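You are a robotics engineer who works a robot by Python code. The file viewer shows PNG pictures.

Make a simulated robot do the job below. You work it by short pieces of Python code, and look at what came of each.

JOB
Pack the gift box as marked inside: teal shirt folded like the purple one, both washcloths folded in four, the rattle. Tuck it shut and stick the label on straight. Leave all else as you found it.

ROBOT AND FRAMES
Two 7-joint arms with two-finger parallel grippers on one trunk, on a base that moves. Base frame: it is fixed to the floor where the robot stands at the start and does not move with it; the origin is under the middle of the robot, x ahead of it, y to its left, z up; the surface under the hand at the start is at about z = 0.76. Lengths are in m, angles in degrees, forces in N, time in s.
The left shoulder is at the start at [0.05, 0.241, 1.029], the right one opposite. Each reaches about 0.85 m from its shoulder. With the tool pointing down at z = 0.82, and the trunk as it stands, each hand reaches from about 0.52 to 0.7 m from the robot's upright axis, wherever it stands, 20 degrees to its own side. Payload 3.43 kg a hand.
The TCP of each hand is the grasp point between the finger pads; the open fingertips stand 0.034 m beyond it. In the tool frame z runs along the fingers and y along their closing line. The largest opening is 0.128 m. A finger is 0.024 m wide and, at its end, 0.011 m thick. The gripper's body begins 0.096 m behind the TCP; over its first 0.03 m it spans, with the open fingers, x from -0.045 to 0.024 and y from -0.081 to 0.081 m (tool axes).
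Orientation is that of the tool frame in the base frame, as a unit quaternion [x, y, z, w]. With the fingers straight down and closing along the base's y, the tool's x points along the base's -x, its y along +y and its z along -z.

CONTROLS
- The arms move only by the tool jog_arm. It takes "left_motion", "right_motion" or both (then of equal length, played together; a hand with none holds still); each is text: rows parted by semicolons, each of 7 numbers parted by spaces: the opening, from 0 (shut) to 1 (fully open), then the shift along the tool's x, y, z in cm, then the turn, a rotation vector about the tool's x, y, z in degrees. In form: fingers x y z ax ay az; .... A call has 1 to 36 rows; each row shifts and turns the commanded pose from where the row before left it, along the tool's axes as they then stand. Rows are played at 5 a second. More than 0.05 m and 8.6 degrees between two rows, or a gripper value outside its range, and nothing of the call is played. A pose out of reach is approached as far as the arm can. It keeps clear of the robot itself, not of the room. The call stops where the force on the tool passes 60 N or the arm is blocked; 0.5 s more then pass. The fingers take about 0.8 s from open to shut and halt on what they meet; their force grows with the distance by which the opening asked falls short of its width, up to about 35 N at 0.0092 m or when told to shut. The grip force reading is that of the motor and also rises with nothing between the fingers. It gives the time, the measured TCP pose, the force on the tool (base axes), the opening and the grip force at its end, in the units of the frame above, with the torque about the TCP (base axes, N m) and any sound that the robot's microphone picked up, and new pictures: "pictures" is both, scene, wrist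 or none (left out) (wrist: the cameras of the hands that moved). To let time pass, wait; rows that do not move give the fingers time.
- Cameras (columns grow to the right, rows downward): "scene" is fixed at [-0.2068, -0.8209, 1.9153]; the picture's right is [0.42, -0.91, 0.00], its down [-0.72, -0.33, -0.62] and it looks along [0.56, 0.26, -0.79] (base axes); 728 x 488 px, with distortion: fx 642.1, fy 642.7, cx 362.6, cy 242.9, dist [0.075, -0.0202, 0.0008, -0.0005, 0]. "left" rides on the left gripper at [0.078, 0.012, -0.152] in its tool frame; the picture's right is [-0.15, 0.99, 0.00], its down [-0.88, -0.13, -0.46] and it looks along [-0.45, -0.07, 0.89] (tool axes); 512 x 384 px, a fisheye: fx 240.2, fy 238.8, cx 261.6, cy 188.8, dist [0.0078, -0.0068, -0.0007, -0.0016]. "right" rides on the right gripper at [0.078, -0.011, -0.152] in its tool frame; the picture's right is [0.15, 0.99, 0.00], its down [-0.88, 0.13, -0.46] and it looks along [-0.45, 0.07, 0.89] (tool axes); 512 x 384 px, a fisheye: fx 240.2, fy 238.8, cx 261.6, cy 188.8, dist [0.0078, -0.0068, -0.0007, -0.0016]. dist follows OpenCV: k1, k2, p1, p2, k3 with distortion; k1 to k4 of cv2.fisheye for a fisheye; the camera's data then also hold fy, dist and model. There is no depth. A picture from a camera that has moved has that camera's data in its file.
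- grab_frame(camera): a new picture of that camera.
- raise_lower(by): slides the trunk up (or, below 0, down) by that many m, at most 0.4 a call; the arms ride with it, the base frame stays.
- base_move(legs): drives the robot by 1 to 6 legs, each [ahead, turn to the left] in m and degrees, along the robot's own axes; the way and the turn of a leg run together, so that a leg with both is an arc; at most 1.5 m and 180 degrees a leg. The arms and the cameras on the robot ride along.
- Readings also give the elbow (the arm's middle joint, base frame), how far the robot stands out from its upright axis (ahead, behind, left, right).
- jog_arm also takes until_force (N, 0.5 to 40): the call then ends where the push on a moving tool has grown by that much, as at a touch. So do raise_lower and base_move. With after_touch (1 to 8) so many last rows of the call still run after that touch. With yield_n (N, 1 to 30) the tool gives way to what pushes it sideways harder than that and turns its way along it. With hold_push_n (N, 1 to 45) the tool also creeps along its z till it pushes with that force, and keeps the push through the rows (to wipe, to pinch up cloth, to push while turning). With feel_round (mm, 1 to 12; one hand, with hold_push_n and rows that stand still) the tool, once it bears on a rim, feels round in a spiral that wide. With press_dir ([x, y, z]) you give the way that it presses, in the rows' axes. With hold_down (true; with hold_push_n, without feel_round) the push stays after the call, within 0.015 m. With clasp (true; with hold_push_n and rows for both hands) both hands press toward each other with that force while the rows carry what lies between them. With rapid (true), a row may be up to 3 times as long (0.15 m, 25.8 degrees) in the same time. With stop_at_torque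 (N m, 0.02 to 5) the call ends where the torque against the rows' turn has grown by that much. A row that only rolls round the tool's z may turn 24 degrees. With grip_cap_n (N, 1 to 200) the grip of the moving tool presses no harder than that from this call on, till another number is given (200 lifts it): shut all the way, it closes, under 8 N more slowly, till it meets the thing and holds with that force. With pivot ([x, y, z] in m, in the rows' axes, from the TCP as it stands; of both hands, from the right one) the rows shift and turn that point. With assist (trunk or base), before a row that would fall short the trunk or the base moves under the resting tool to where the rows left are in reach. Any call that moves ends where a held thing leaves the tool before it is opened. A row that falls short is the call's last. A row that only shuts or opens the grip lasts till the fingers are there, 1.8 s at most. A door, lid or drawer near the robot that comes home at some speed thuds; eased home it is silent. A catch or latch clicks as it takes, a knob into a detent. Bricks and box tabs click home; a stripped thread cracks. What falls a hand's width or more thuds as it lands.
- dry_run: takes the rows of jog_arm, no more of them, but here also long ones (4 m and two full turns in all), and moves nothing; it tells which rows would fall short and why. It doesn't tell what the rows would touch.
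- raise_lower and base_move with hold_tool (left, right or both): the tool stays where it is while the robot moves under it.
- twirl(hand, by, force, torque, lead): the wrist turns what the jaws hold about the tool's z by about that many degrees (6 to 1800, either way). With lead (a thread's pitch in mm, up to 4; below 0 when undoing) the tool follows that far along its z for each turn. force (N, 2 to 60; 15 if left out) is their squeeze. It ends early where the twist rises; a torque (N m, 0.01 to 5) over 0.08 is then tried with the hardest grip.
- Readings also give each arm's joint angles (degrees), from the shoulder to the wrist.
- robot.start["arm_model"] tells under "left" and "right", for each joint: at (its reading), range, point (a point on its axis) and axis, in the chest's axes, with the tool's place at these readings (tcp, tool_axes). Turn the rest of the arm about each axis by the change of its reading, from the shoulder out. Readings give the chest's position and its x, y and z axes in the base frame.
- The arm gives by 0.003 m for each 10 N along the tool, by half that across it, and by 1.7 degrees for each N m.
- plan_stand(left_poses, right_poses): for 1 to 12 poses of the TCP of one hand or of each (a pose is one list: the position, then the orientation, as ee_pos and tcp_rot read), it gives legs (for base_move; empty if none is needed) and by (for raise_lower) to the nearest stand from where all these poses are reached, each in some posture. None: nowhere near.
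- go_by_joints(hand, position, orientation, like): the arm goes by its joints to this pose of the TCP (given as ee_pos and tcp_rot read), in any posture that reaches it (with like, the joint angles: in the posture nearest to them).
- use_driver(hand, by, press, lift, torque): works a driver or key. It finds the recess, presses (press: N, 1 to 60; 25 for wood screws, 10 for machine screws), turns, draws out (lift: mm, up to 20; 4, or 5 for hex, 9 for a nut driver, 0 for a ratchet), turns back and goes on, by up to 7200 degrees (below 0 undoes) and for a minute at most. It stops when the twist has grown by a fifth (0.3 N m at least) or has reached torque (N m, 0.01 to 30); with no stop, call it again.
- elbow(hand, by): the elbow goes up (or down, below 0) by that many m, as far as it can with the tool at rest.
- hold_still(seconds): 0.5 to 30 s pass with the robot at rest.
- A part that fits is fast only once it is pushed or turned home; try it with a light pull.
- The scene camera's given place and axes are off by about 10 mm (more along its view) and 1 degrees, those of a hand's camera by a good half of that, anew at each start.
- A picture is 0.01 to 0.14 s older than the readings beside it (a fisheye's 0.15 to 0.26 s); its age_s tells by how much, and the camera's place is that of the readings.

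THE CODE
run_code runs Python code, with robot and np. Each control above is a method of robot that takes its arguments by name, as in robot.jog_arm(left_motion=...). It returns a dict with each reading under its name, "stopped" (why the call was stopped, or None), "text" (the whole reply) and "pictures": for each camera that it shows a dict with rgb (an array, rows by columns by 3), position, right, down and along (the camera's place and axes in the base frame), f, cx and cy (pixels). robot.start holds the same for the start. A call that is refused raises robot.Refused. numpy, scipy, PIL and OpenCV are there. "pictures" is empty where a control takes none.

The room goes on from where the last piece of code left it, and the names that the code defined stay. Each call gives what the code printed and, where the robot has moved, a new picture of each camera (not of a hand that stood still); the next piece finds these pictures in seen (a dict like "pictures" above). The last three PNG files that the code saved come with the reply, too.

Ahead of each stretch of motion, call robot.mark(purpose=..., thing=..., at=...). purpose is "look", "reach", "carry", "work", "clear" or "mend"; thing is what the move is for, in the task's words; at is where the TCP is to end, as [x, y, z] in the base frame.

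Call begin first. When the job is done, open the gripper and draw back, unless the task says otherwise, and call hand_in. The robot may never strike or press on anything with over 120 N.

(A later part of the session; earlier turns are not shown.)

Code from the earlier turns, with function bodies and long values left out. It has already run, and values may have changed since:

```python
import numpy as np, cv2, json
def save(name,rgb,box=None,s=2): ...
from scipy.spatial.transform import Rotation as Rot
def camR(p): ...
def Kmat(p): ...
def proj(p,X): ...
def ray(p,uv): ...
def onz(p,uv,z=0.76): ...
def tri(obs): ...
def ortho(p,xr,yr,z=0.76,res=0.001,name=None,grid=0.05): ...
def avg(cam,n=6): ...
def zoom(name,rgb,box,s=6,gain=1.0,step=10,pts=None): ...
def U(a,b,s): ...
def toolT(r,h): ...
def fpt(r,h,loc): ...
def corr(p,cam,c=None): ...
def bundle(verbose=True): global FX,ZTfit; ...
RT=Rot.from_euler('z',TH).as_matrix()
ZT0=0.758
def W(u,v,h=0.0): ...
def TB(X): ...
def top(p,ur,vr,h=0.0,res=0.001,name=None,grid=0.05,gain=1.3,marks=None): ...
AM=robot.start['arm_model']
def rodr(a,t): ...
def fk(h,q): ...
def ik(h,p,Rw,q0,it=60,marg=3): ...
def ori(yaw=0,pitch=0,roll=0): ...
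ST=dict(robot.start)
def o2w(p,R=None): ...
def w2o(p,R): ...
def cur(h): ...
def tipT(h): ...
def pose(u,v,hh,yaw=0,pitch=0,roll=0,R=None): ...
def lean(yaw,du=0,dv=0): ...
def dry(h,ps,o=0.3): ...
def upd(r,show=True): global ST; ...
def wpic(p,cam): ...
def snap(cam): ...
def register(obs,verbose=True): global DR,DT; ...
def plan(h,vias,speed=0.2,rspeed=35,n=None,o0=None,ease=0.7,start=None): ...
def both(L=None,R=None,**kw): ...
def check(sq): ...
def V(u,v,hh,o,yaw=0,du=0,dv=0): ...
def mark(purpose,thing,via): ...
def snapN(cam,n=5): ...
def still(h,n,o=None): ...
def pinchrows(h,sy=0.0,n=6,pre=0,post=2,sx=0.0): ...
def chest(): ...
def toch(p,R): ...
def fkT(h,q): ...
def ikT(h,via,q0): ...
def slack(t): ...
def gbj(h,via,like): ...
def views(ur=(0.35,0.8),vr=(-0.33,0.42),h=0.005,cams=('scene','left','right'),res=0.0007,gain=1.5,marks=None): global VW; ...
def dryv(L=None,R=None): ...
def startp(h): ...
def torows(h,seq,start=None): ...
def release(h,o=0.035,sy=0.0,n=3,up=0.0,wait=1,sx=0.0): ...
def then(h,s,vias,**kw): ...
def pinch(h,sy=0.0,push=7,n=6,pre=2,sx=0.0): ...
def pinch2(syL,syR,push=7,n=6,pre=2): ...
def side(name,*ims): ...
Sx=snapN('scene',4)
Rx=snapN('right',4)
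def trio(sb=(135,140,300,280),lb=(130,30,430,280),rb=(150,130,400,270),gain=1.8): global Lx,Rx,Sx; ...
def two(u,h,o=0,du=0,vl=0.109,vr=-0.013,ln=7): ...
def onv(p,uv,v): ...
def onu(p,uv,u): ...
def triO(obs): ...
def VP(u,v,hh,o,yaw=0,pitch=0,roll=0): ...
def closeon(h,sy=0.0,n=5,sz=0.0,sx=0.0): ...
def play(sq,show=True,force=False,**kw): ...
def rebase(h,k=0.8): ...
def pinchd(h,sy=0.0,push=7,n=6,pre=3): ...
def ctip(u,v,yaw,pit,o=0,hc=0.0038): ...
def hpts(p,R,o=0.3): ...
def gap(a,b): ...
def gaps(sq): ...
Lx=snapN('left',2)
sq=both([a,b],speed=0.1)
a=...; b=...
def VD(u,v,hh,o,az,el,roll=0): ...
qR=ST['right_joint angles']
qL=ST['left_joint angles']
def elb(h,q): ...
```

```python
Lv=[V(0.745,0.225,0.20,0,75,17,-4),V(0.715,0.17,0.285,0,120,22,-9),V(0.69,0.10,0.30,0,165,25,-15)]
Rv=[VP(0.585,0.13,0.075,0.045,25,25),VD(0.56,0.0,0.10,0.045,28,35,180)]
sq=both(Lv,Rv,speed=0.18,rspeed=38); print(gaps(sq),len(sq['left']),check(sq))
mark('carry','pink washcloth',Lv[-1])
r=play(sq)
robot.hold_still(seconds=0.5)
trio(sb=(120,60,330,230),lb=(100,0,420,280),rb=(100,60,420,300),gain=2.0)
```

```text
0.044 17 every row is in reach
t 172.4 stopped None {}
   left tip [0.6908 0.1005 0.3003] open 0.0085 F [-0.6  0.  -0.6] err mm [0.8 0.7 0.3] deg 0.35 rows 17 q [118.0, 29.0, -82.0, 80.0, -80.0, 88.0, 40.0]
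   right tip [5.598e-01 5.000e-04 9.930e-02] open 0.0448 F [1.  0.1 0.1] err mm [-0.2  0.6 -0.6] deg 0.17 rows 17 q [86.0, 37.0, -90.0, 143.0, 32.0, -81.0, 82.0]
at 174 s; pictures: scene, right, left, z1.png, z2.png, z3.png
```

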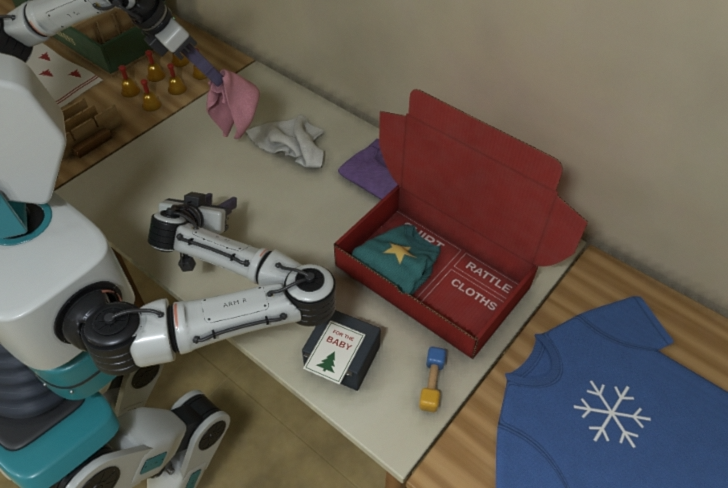

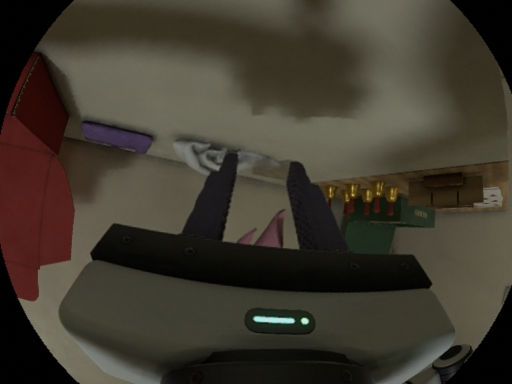

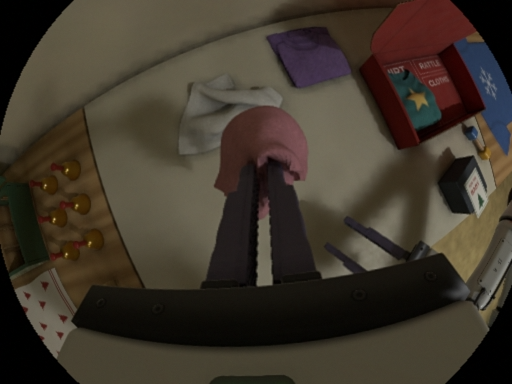

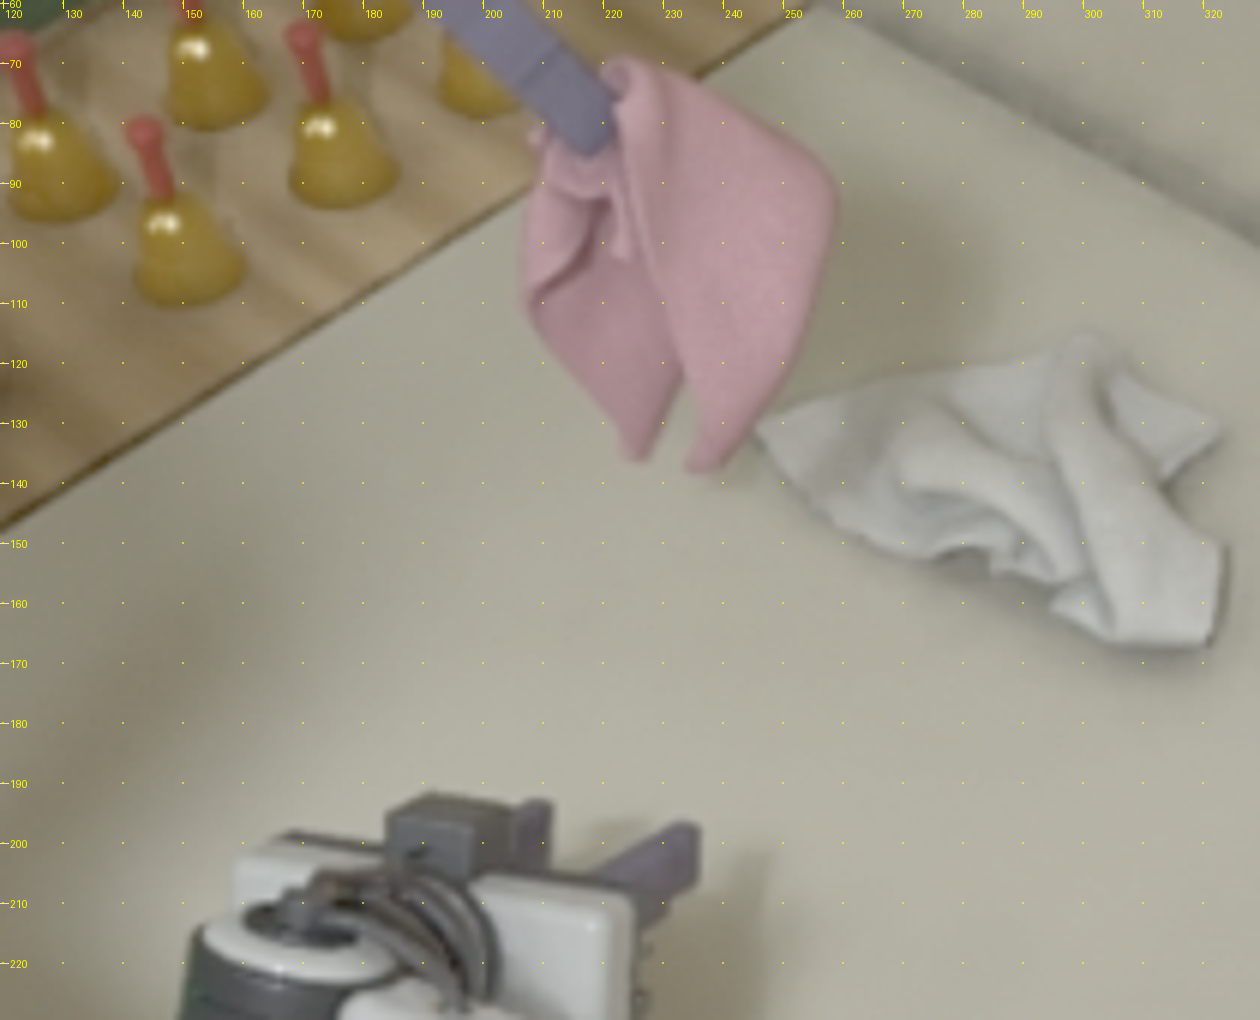

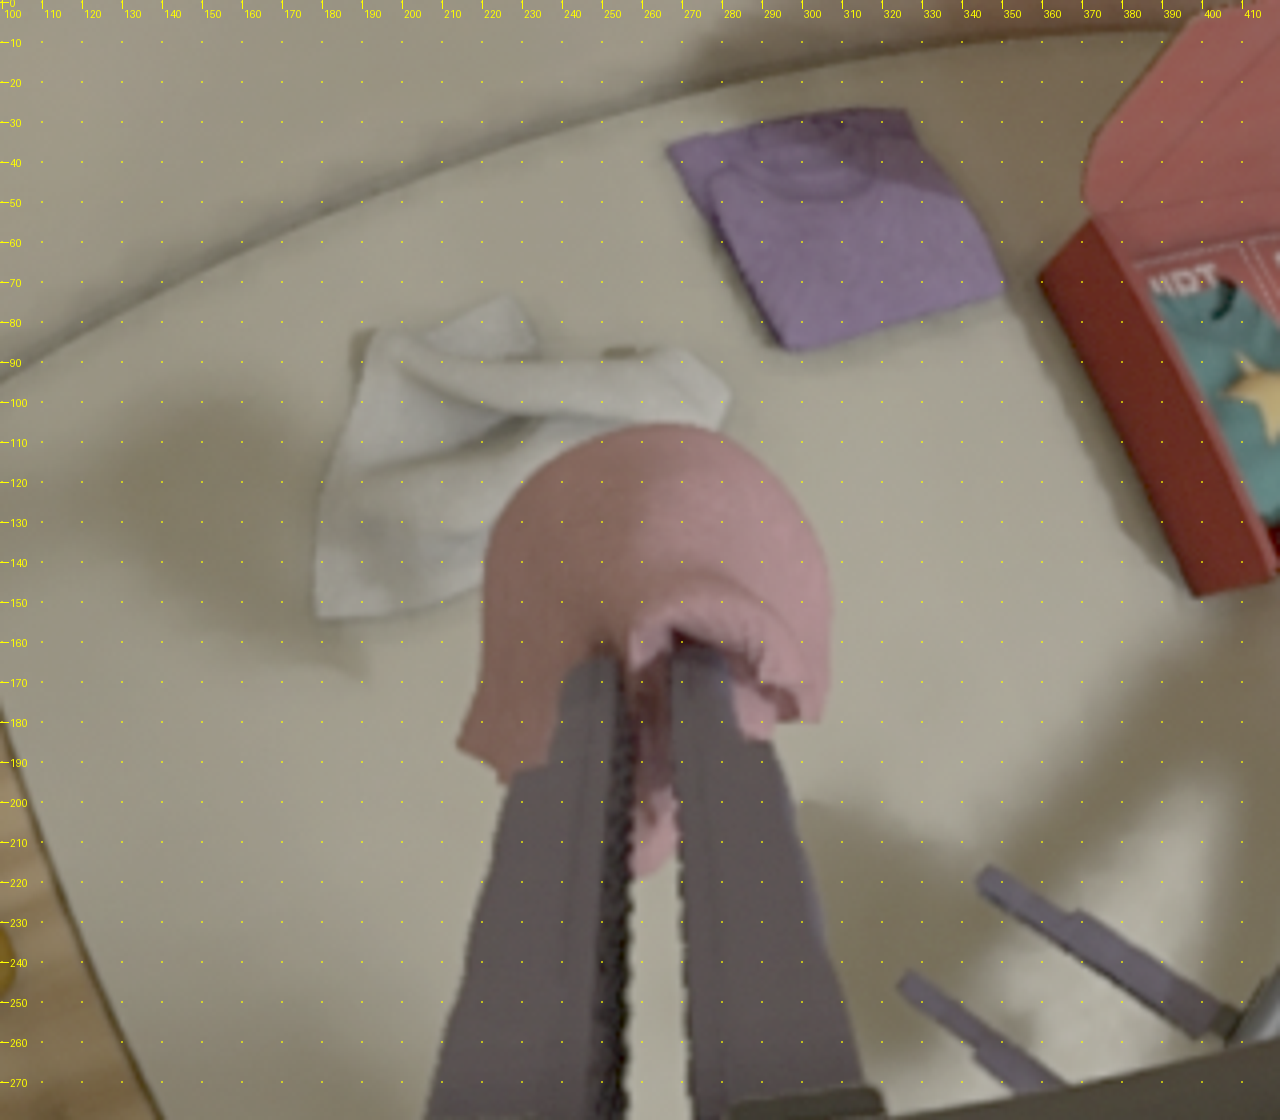

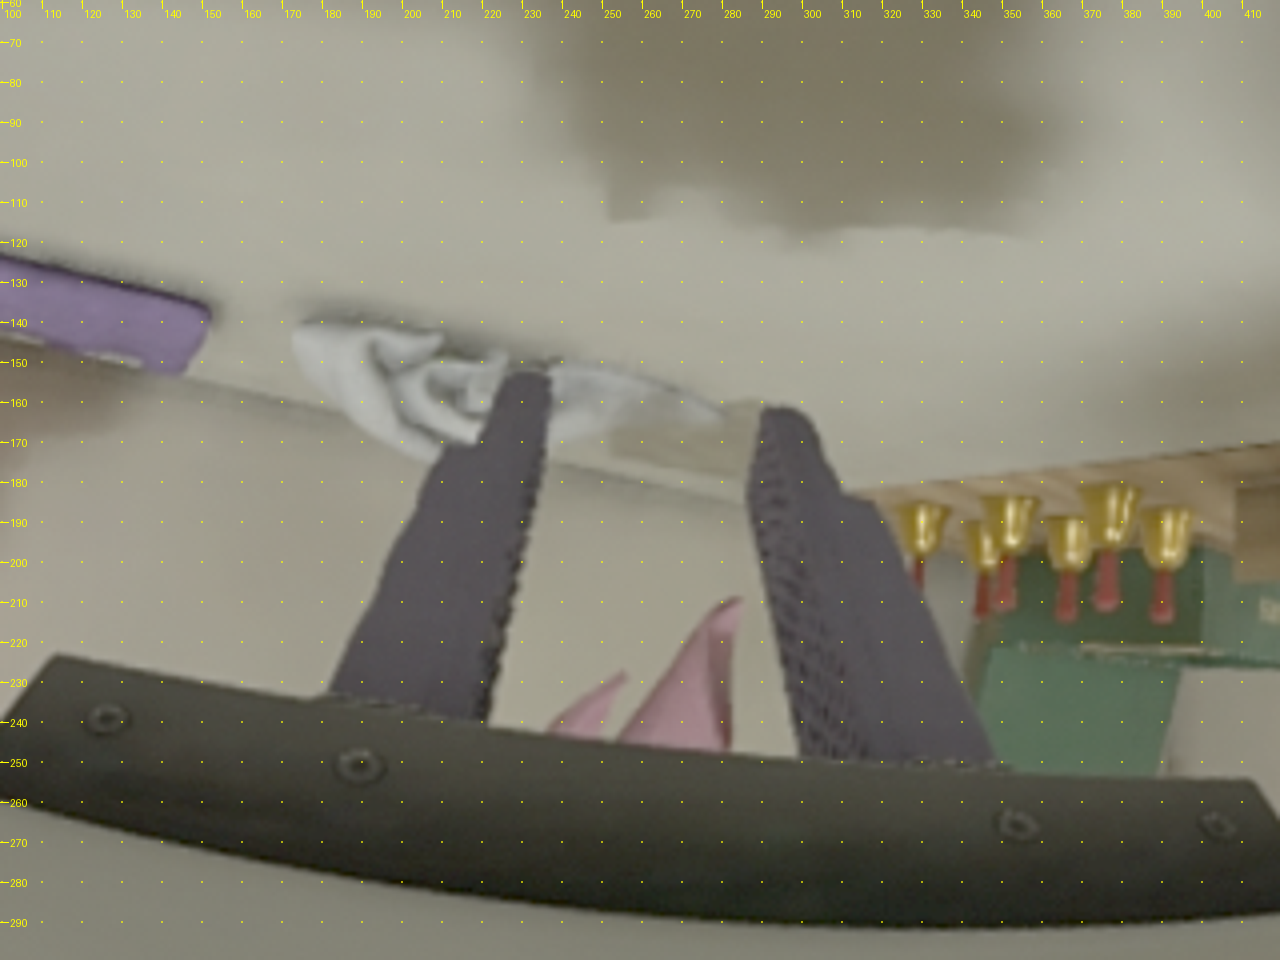

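```python
for a in((225.5,136.5),(235,138)):
    for b in((256,228),(285,209)):
        X,e=tri([(Sx,a),(Rx,b)]); print(a,b,TB(X).round(4),np.round(e,1),proj(Lx,X).round())
Sx=snapN('scene',6); Rx=snapN('right',6)
zoom('z1.png',Sx['rgb'],(195,60,270,145),14,1.3,step=5); zoom('z3.png',Rx['rgb'],(225,195,300,255),16,1.6,step=5)
```

```text
(225.5, 136.5) (256, 228) [[0.6704 0.0808 0.1568]] [4.6 7.2] [[273. 193.]]
(225.5, 136.5) (285, 209) [[0.6935 0.1323 0.1169]] [0.9 1.3] [[234. 193.]]
(235, 138) (256, 228) [[0.6811 0.0764 0.1527]] [0.1 0.2] [[273. 185.]]
(235, 138) (285, 209) [[0.7029 0.1265 0.113 ]] [5.7 8. ] [[235. 187.]]
at 174 s; pictures: z1.png, z3.png
```

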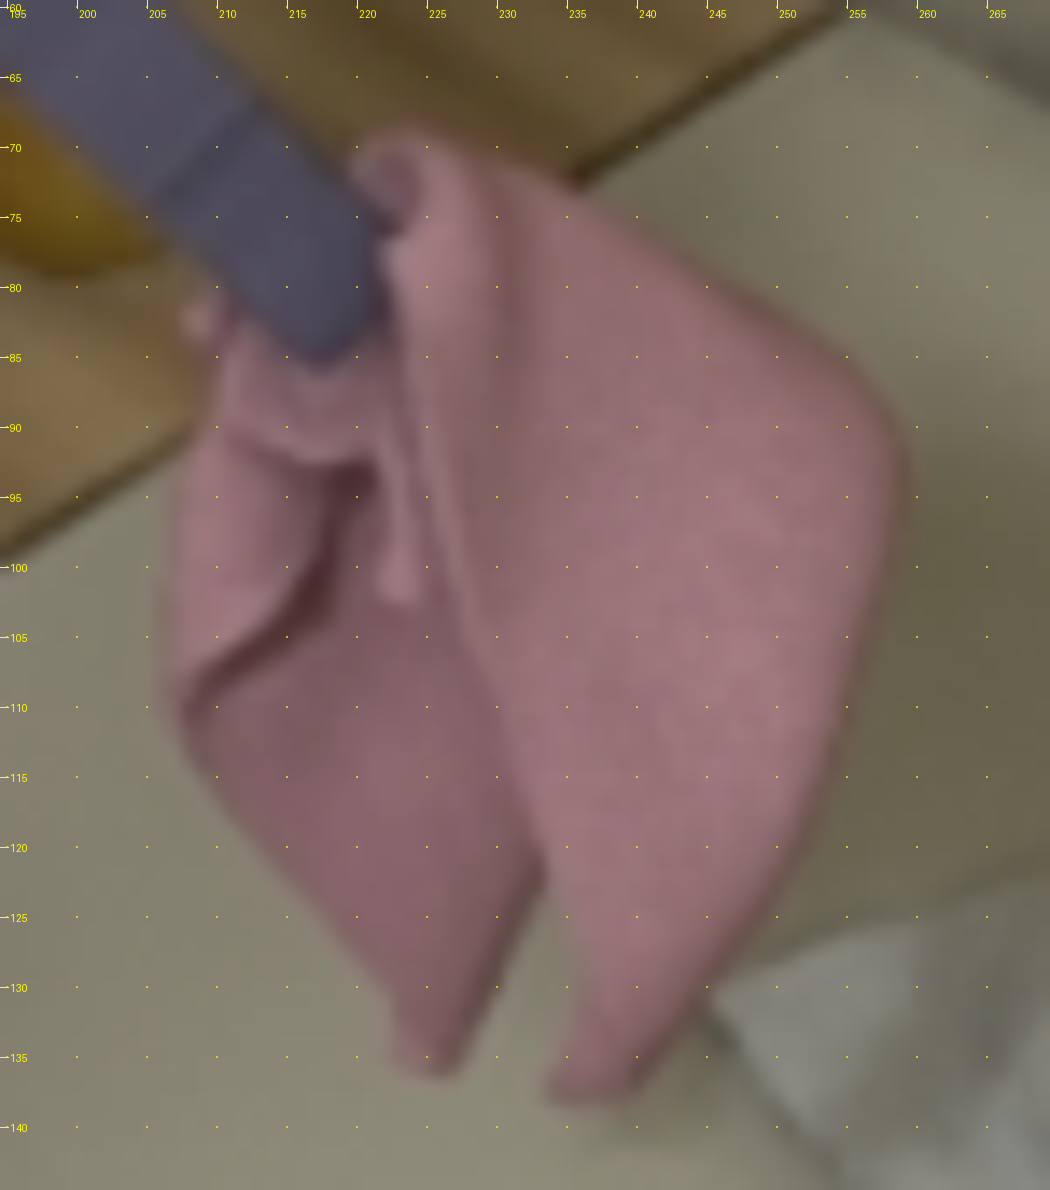

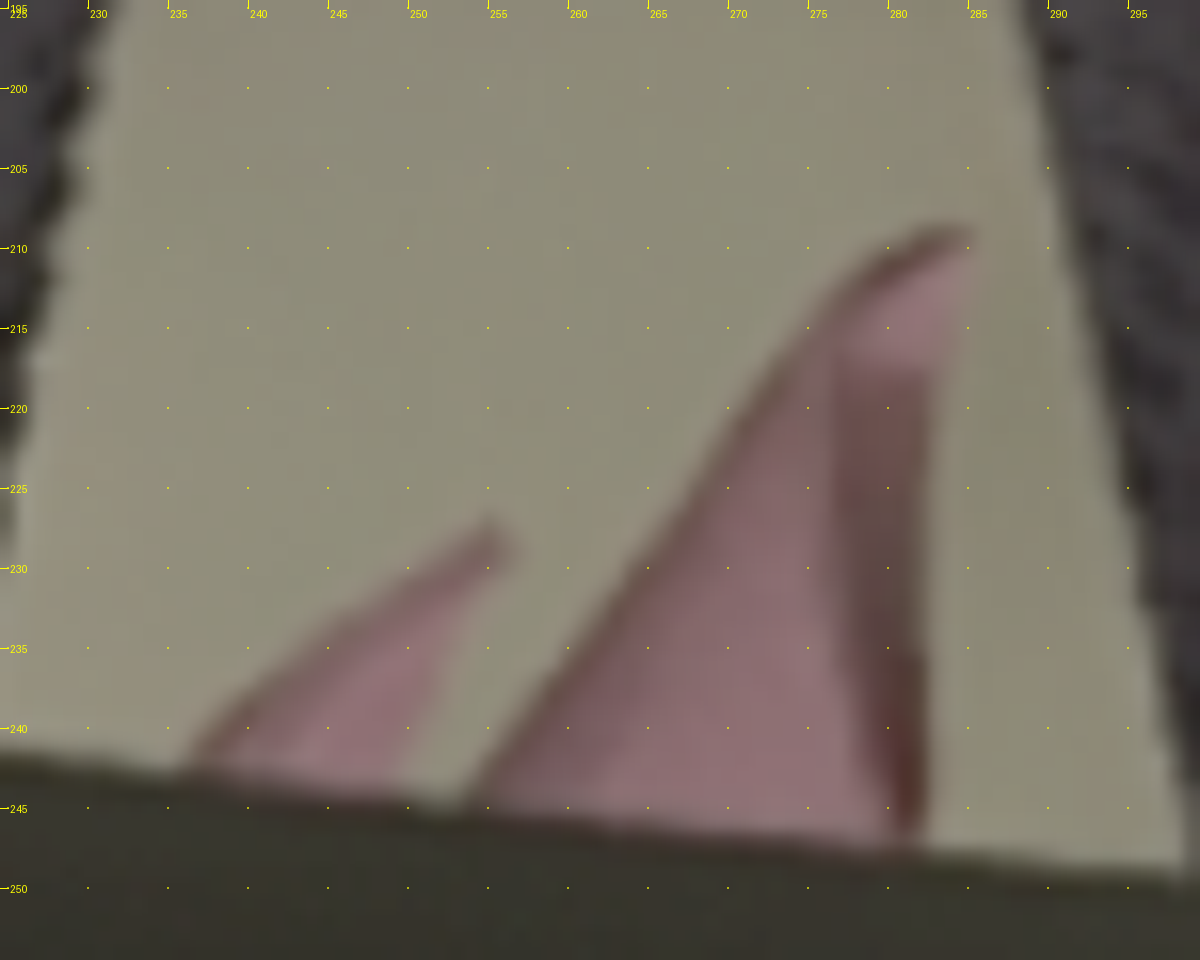

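```python
Rv=[VD(0.635,0.095,0.118,0.042,24,18,180),VD(0.68,0.125,0.128,0.042,22,11,180),VD(0.716,0.139,0.123,0.042,22,10,180)]
sq=both(None,Rv,speed=0.13,rspeed=30); print(gaps(sq),len(sq['right']),check(sq))
mark('reach','pink washcloth corner',Rv[-1])
r=play(sq)
trio(sb=(170,60,290,170),lb=(170,110,330,260),rb=(190,110,340,260),gain=1.7)
```

```text
0.134 10 every row is in reach
t 176.0 stopped None {}
   right tip [0.7158 0.1403 0.1229] open 0.0422 F [ 0.4 -0.1  0.2] err mm [-0.2  1.3 -0. ] deg 0.28 rows 10 q [79.0, 10.0, -97.0, 102.0, -4.0, -71.0, 93.0]
at 176 s; pictures: scene, right, z1.png, z2.png, z3.png
```

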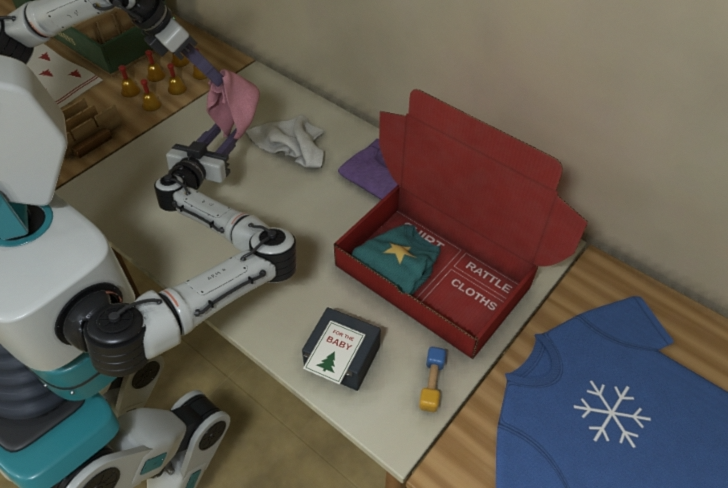

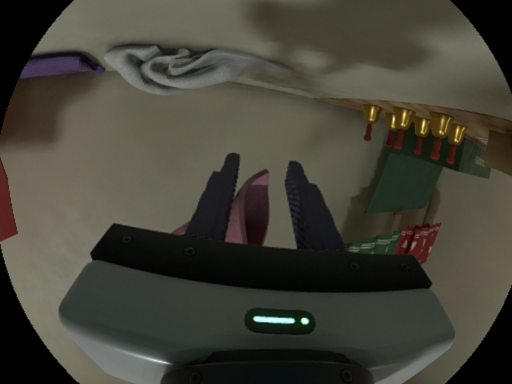

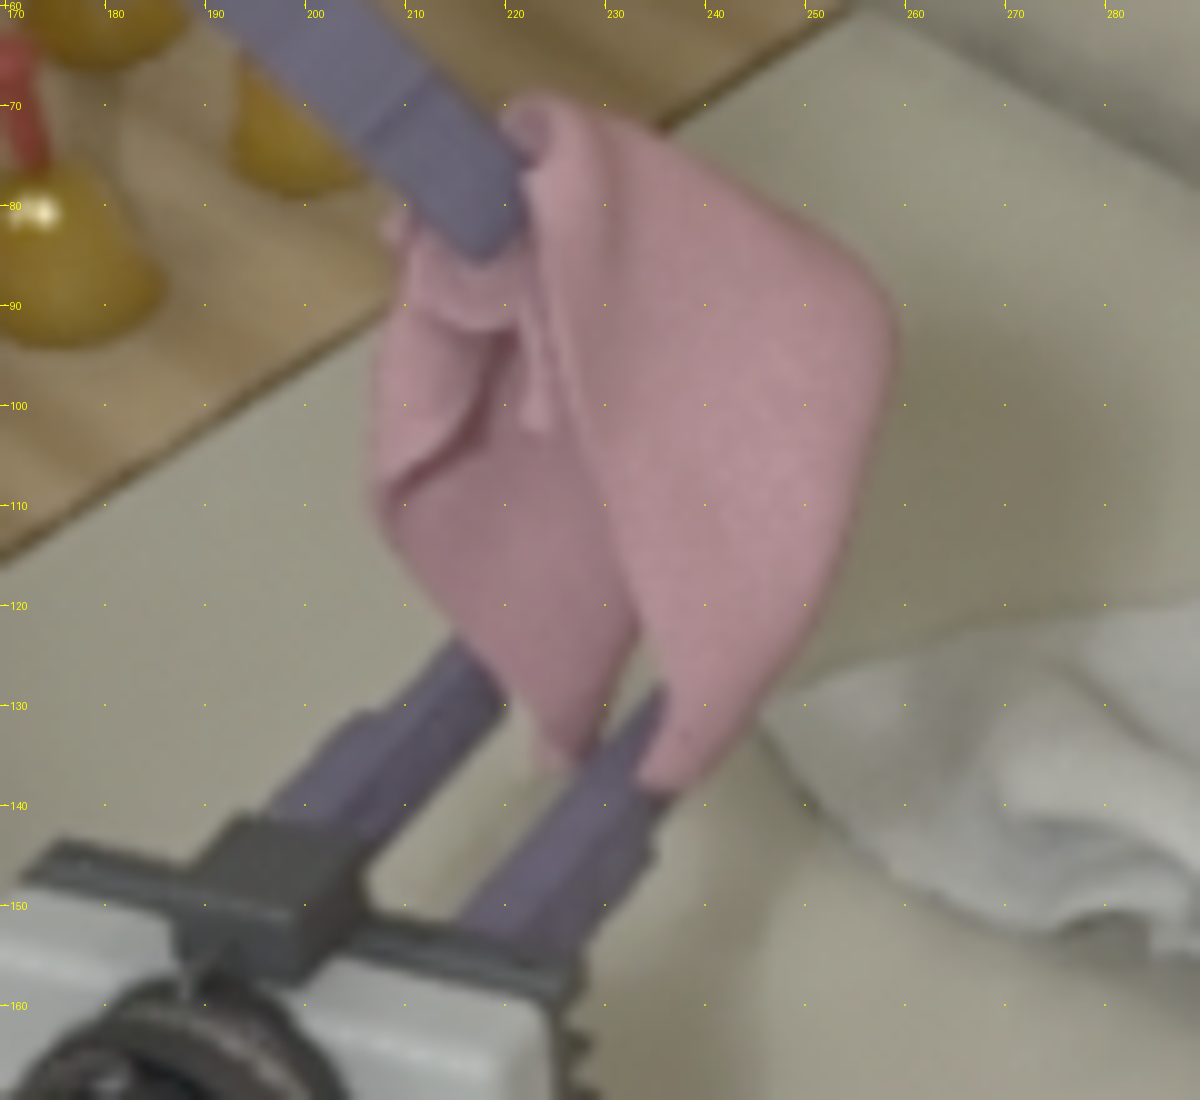

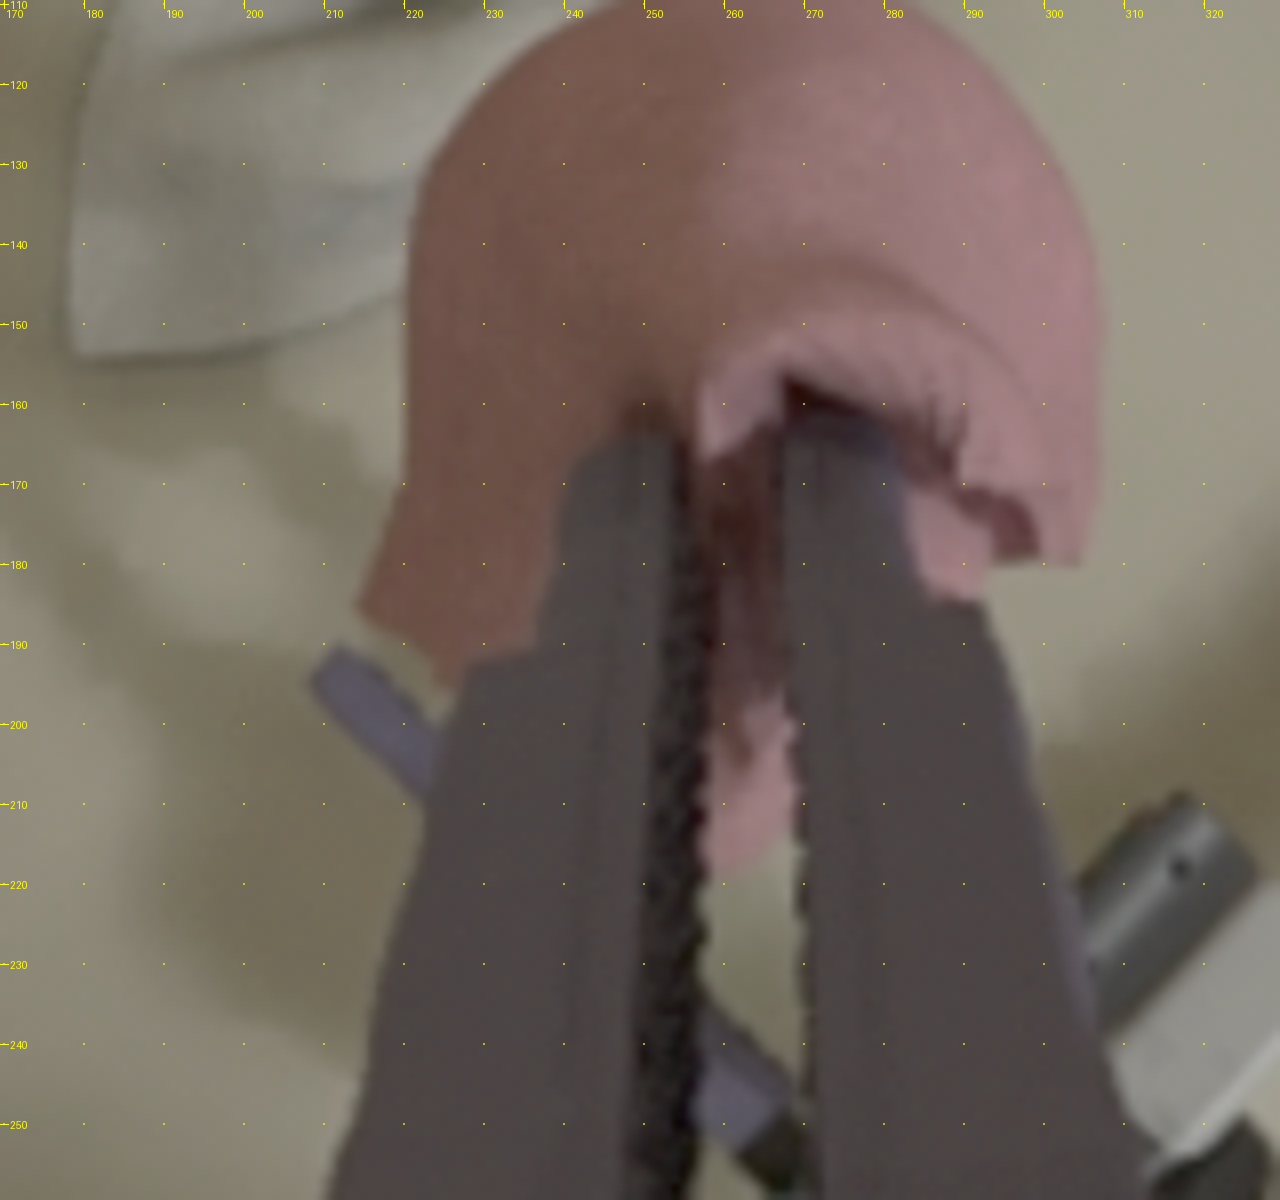

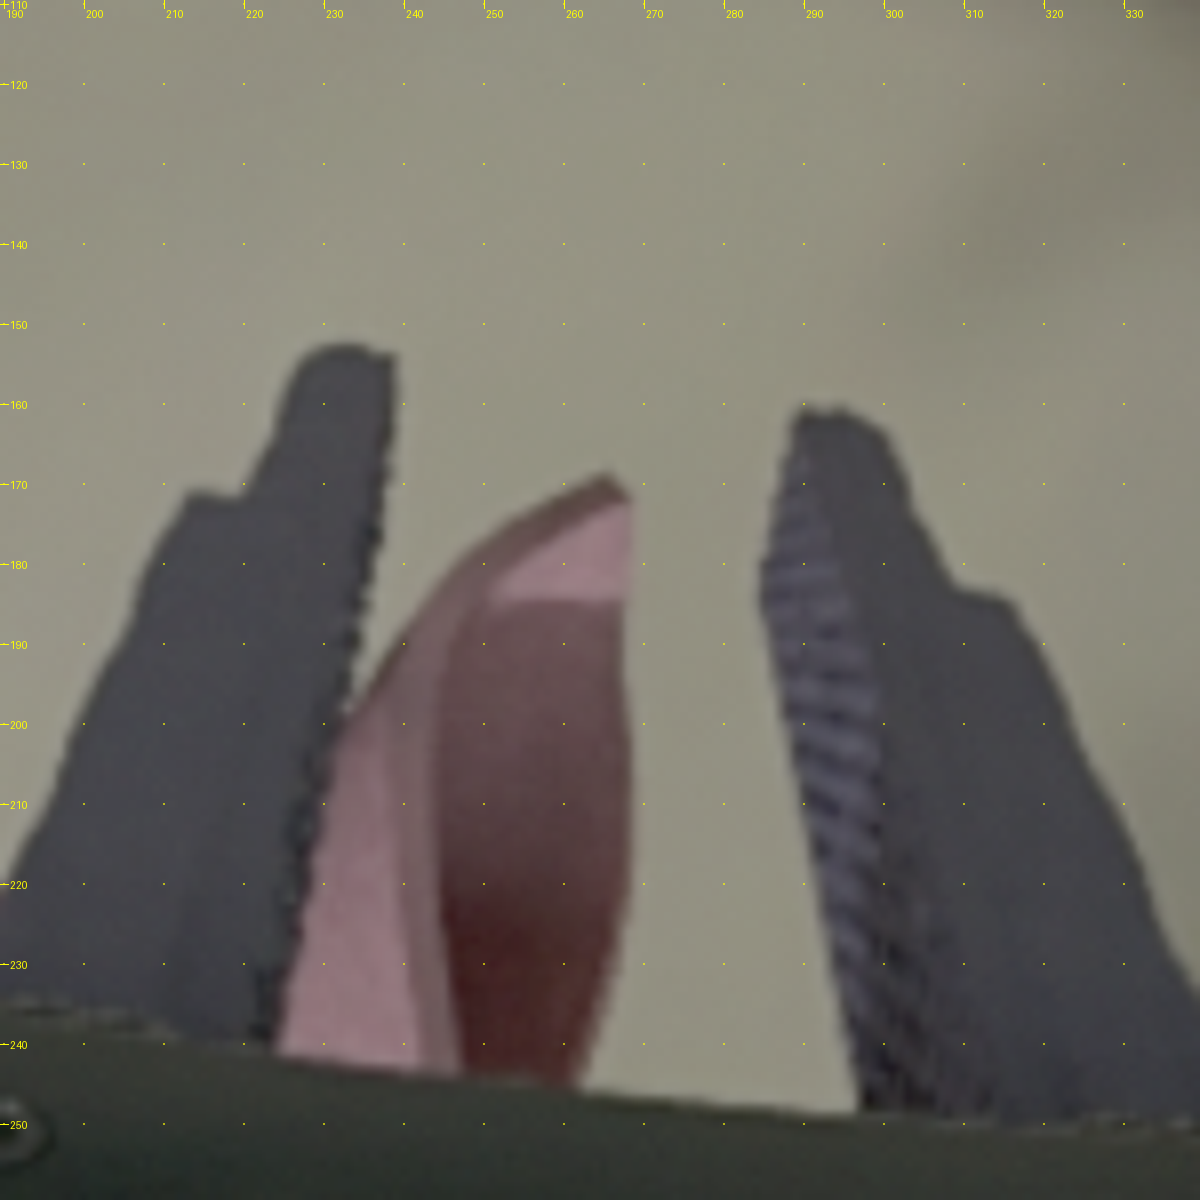

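```python
p,R=cur('right')
def tl(X,h='right'):
    p,R=cur(h); return (R.T@(np.array(X)-p)-[0,0,0.034]).round(4)
for a,b in(((222.5,136),(268,171)),((225,136.5),(265,169)),((227,136),(250,178)),((228.5,133),(240,189))):
    X,e=tri([(Sx,a),(Rx,b)]); print(a,b,TB(X).round(4),np.round(e,1),tl(X))
for q in((0,0.0211,0.034),(0,-0.0211,0.034),(0.012,0.0211,0.034),(-0.012,0.0211,0.034),(-0.012,-0.0211,0.034),(-0.012,0.032,0.034),(-0.012,-0.032,0.034)):
    print(q,proj(Sx,p+R@np.array(q)).round(1),proj(Rx,p+R@np.array(q)).round(1))
```

```text
(222.5, 136) (268, 171) [[0.6901 0.1331 0.1186]] [0.8 2.4] [ 0.0089  0.0029 -0.0253]
(225, 136.5) (265, 169) [[0.6933 0.1304 0.1171]] [0.1 0.4] [ 0.01   -0.0008 -0.0231]
(227, 136) (250, 178) [[0.6925 0.1197 0.1249]] [0.5 1.6] [ 0.0032 -0.0104 -0.0291]
(228.5, 133) (240, 189) [[0.6954 0.1145 0.1349]] [0.8 2.3] [-0.0068 -0.0163 -0.0302]
(0, 0.0211, 0.034) [[220.7 126.2]] [[287.9 173. ]]
(0, -0.0211, 0.034) [[237.  129.8]] [[239.7 166.5]]
(0.012, 0.0211, 0.034) [[221.2 130.5]] [[290.6 160.3]]
(-0.012, 0.0211, 0.034) [[220.2 121.8]] [[285.4 185.2]]
(-0.012, -0.0211, 0.034) [[236.5 125.4]] [[238.2 179. ]]
(-0.012, 0.032, 0.034) [[216.  120.9]] [[297.2 186.7]]
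(-0.012, -0.032, 0.034) [[240.8 126.4]] [[226.  177.5]]
at 176 s; pictures: none, as the robot has not moved
```

```python
mark('reach','pink washcloth corner',(*cur('right'),0))
r=play({'right':closeon('right',n=3)})
assert ST['right_opening']>0.0008
Lv=[V(0.735,0.16,0.285,0,163,27,-15),V(0.74,0.21,0.22,0,160,27,-20),V(0.70,0.15,0.21,0,150,25,-30)]
Rv=[VD(0.69,0.127,0.128,0,24,12,180),VD(0.675,0.095,0.185,0,45,30,180),VD(0.64,0.045,0.28,0,70,48,180)]
sq={}
for i,(a,b) in enumerate(zip(Lv,Rv)): pass
sL=plan('left',Lv,speed=0.1,n=14); sR=plan('right',Rv,speed=0.1,rspeed=40,n=14)
d=[np.linalg.norm((a[0]+a[1][:,2]*0.028)-(b[0]+b[1][:,2]*0.01)) for a,b in zip(sL,sR)]
print(np.round(d,3)); print(gaps({'left':sL,'right':sR}))
for a,b in zip(sL,sR): print(TB(a[0]+a[1][:,2]*0.034).round(3),TB(b[0]+b[1][:,2]*0.034).round(3))
```

```text
t 178.0 stopped None {'left_mean force': [-0.08, -0.02, -0.32], 'right_mean force': [0.0, 0.1, -0.08]}
   right tip [0.7156 0.1401 0.1227] open 0.0027 F [ 0.5  0.3 -0.3] err mm [-0.3  0.3 -0.1] deg 0.24 rows 5 q [79.0, 10.0, -97.0, 102.0, -4.0, -71.0, 93.0]
[0.179 0.176 0.172 0.164 0.156 0.149 0.149 0.158 0.171 0.18  0.181 0.175
 0.165 0.161]
0.104
[[0.696 0.106 0.3  ]] [[0.709 0.137 0.123]]
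[[0.709 0.121 0.298]] [[0.693 0.129 0.126]]
[[0.721 0.135 0.295]] [[0.687 0.123 0.132]]
[[0.73  0.149 0.29 ]] [[0.683 0.117 0.143]]
[[0.735 0.162 0.284]] [[0.681 0.109 0.158]]
[[0.738 0.175 0.273]] [[0.678 0.1   0.174]]
[[0.739 0.189 0.256]] [[0.674 0.093 0.189]]
[[0.74  0.202 0.238]] [[0.67  0.085 0.203]]
[[0.74  0.209 0.224]] [[0.665 0.078 0.217]]
[[0.739 0.208 0.218]] [[0.66  0.07  0.232]]
[[0.732 0.199 0.214]] [[0.654 0.062 0.246]]
[[0.72  0.181 0.211]] [[0.648 0.055 0.261]]
[[0.706 0.159 0.21 ]] [[0.642 0.048 0.275]]
[[0.7  0.15 0.21]] [[0.64  0.045 0.28 ]]
at 178 s; pictures: scene, right
```

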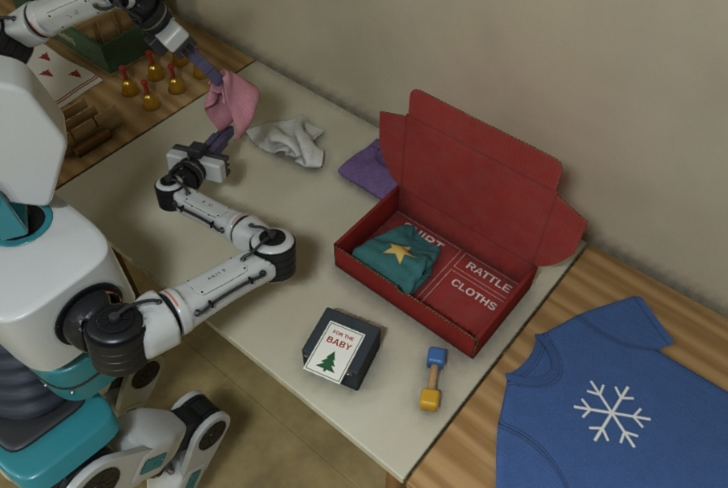

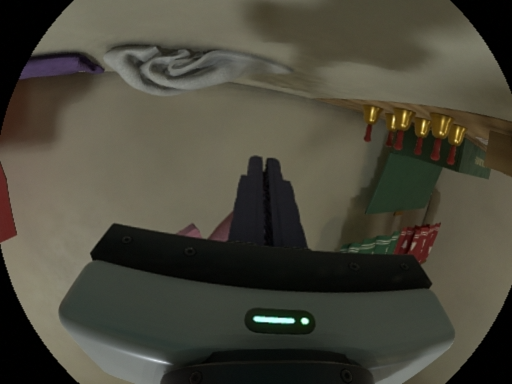

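```python
mark('carry','pink washcloth',VD(0.61,0.0,0.36,0,85,55,180))
o=V(0.70,0.152,0.21,0.04,150,25,-30)
sL2=sL+[(sL[-1][0],sL[-1][1],0.17),(sL[-1][0],sL[-1][1],0.32),(sL[-1][0],sL[-1][1],0.35)]
sR2=then('right',sR,[VD(0.635,0.037,0.30,0,74,50,180)],n=3)
sL2=then('left',sL2,[VD(0.665,0.19,0.21,0.045,-62,42,0),VD(0.62,0.17,0.165,0.045,-78,25,0)],n=11,speed=0.12)
sR2=then('right',sR2,[VD(0.61,0.0,0.36,0,85,55,180)],n=6)+[]
sR2=sR2+[sR2[-1]]*(len(sL2)-len(sR2))
sq={'left':sL2,'right':sR2}; print(gaps(sq),len(sL2),check(sq))
r=play(sq); print(r['text'][:300] if r['stopped'] else '')
robot.hold_still(seconds=0.5)
trio(sb=(140,80,300,230),lb=(130,0,400,260),rb=(130,60,400,280),gain=1.7)
```

```text
0.103 28 every row is in reach
t 184.0 stopped None {}
   left tip [0.6201 0.1709 0.1641] open 0.045 F [-0.1 -0.4 -0.3] err mm [-0.1  0.8 -1. ] deg 0.43 rows 28 q [72.0, 68.0, -66.0, 99.0, -42.0, 58.0, -61.0]
   right tip [ 0.6109 -0.0016  0.3606] open 0.0027 F [-0.5  1.  -0.4] err mm [ 0.8 -1.6  0.5] deg 0.28 rows 28 q [120.0, 24.0, -79.0, 65.0, 128.0, -92.0, -30.0]
at 187 s; pictures: scene, right, left, z1.png, z2.png, z3.png
```

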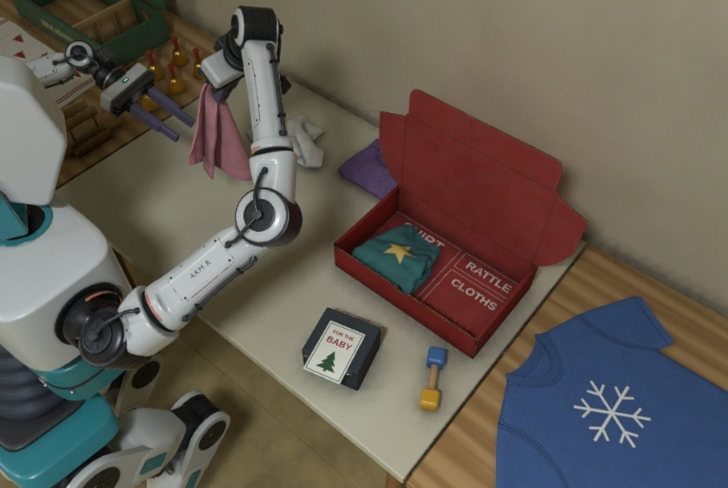

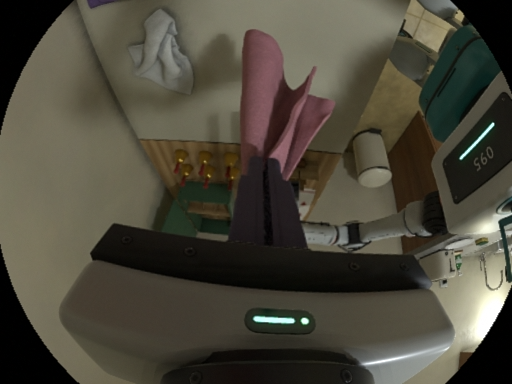

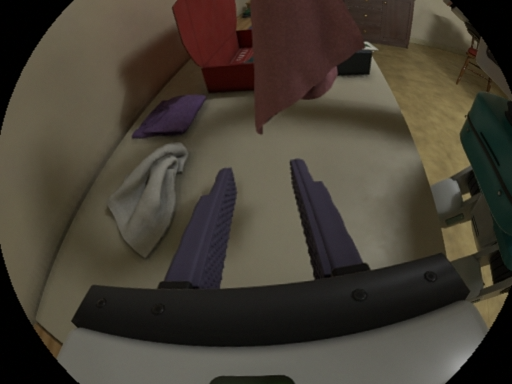

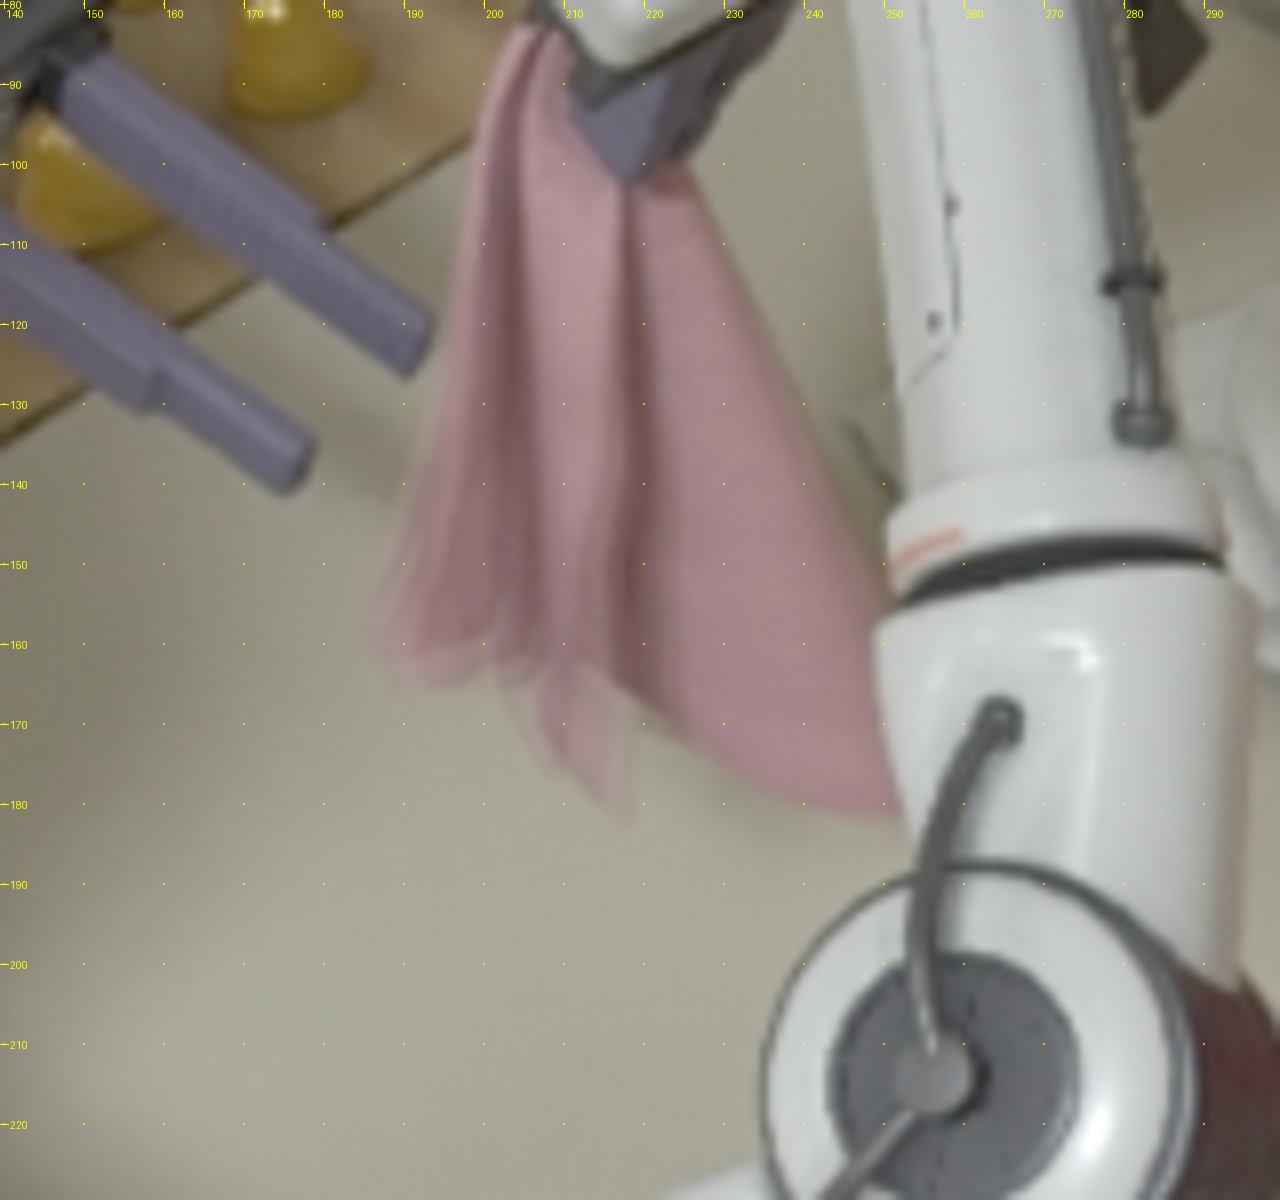

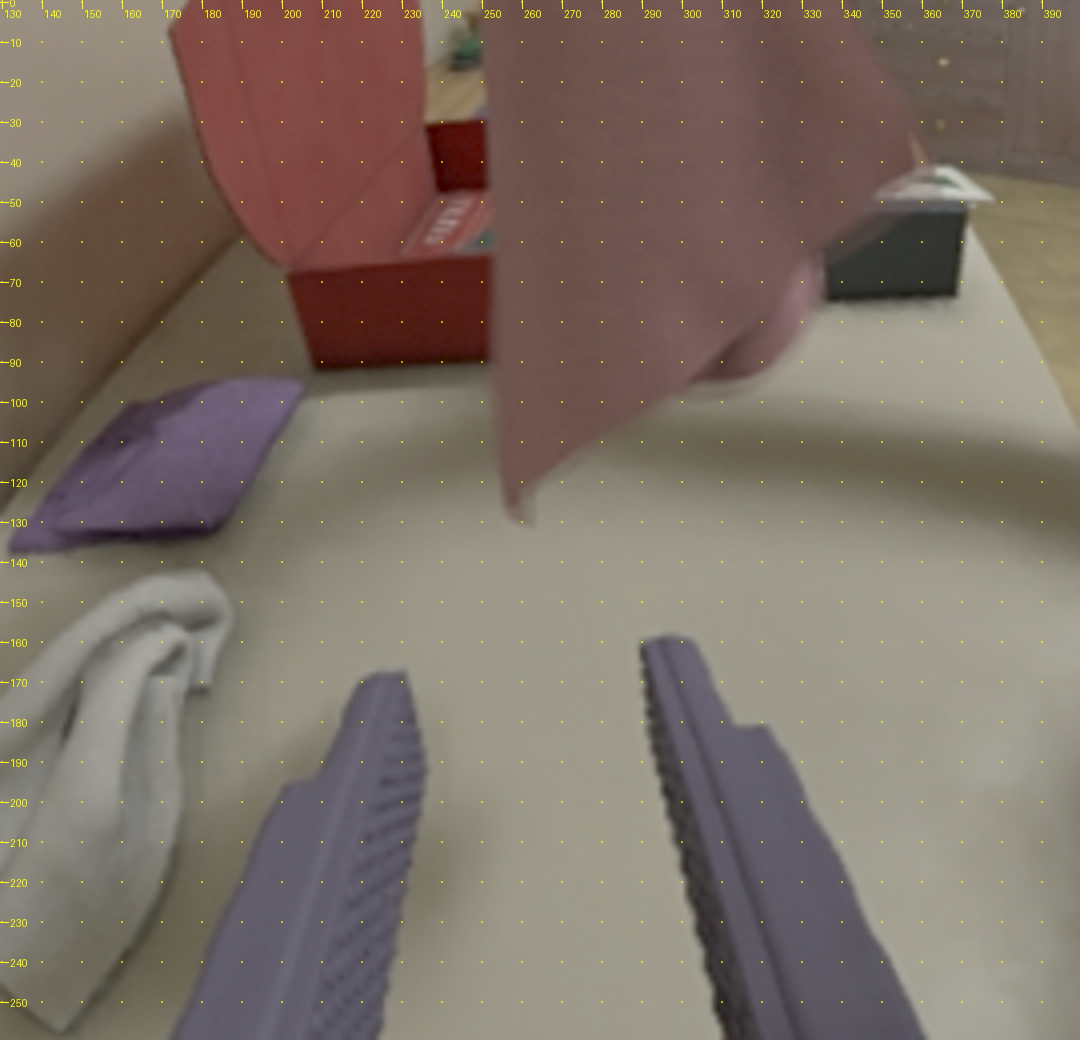

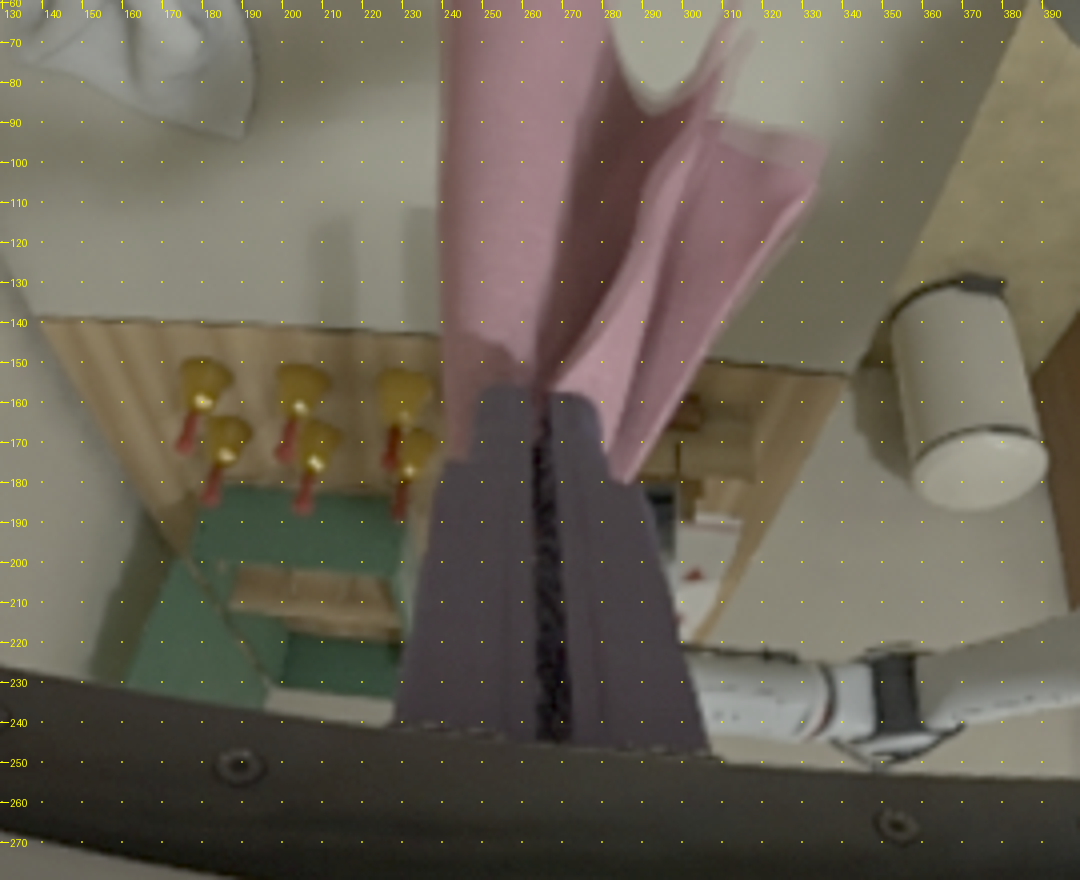

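```python
robot.hold_still(seconds=1.5)
trio(sb=(170,80,280,200),lb=(220,0,380,150),rb=(220,20,360,190),gain=1.7)
```

```text
at 192 s; pictures: scene, z1.png, z2.png, z3.png
```

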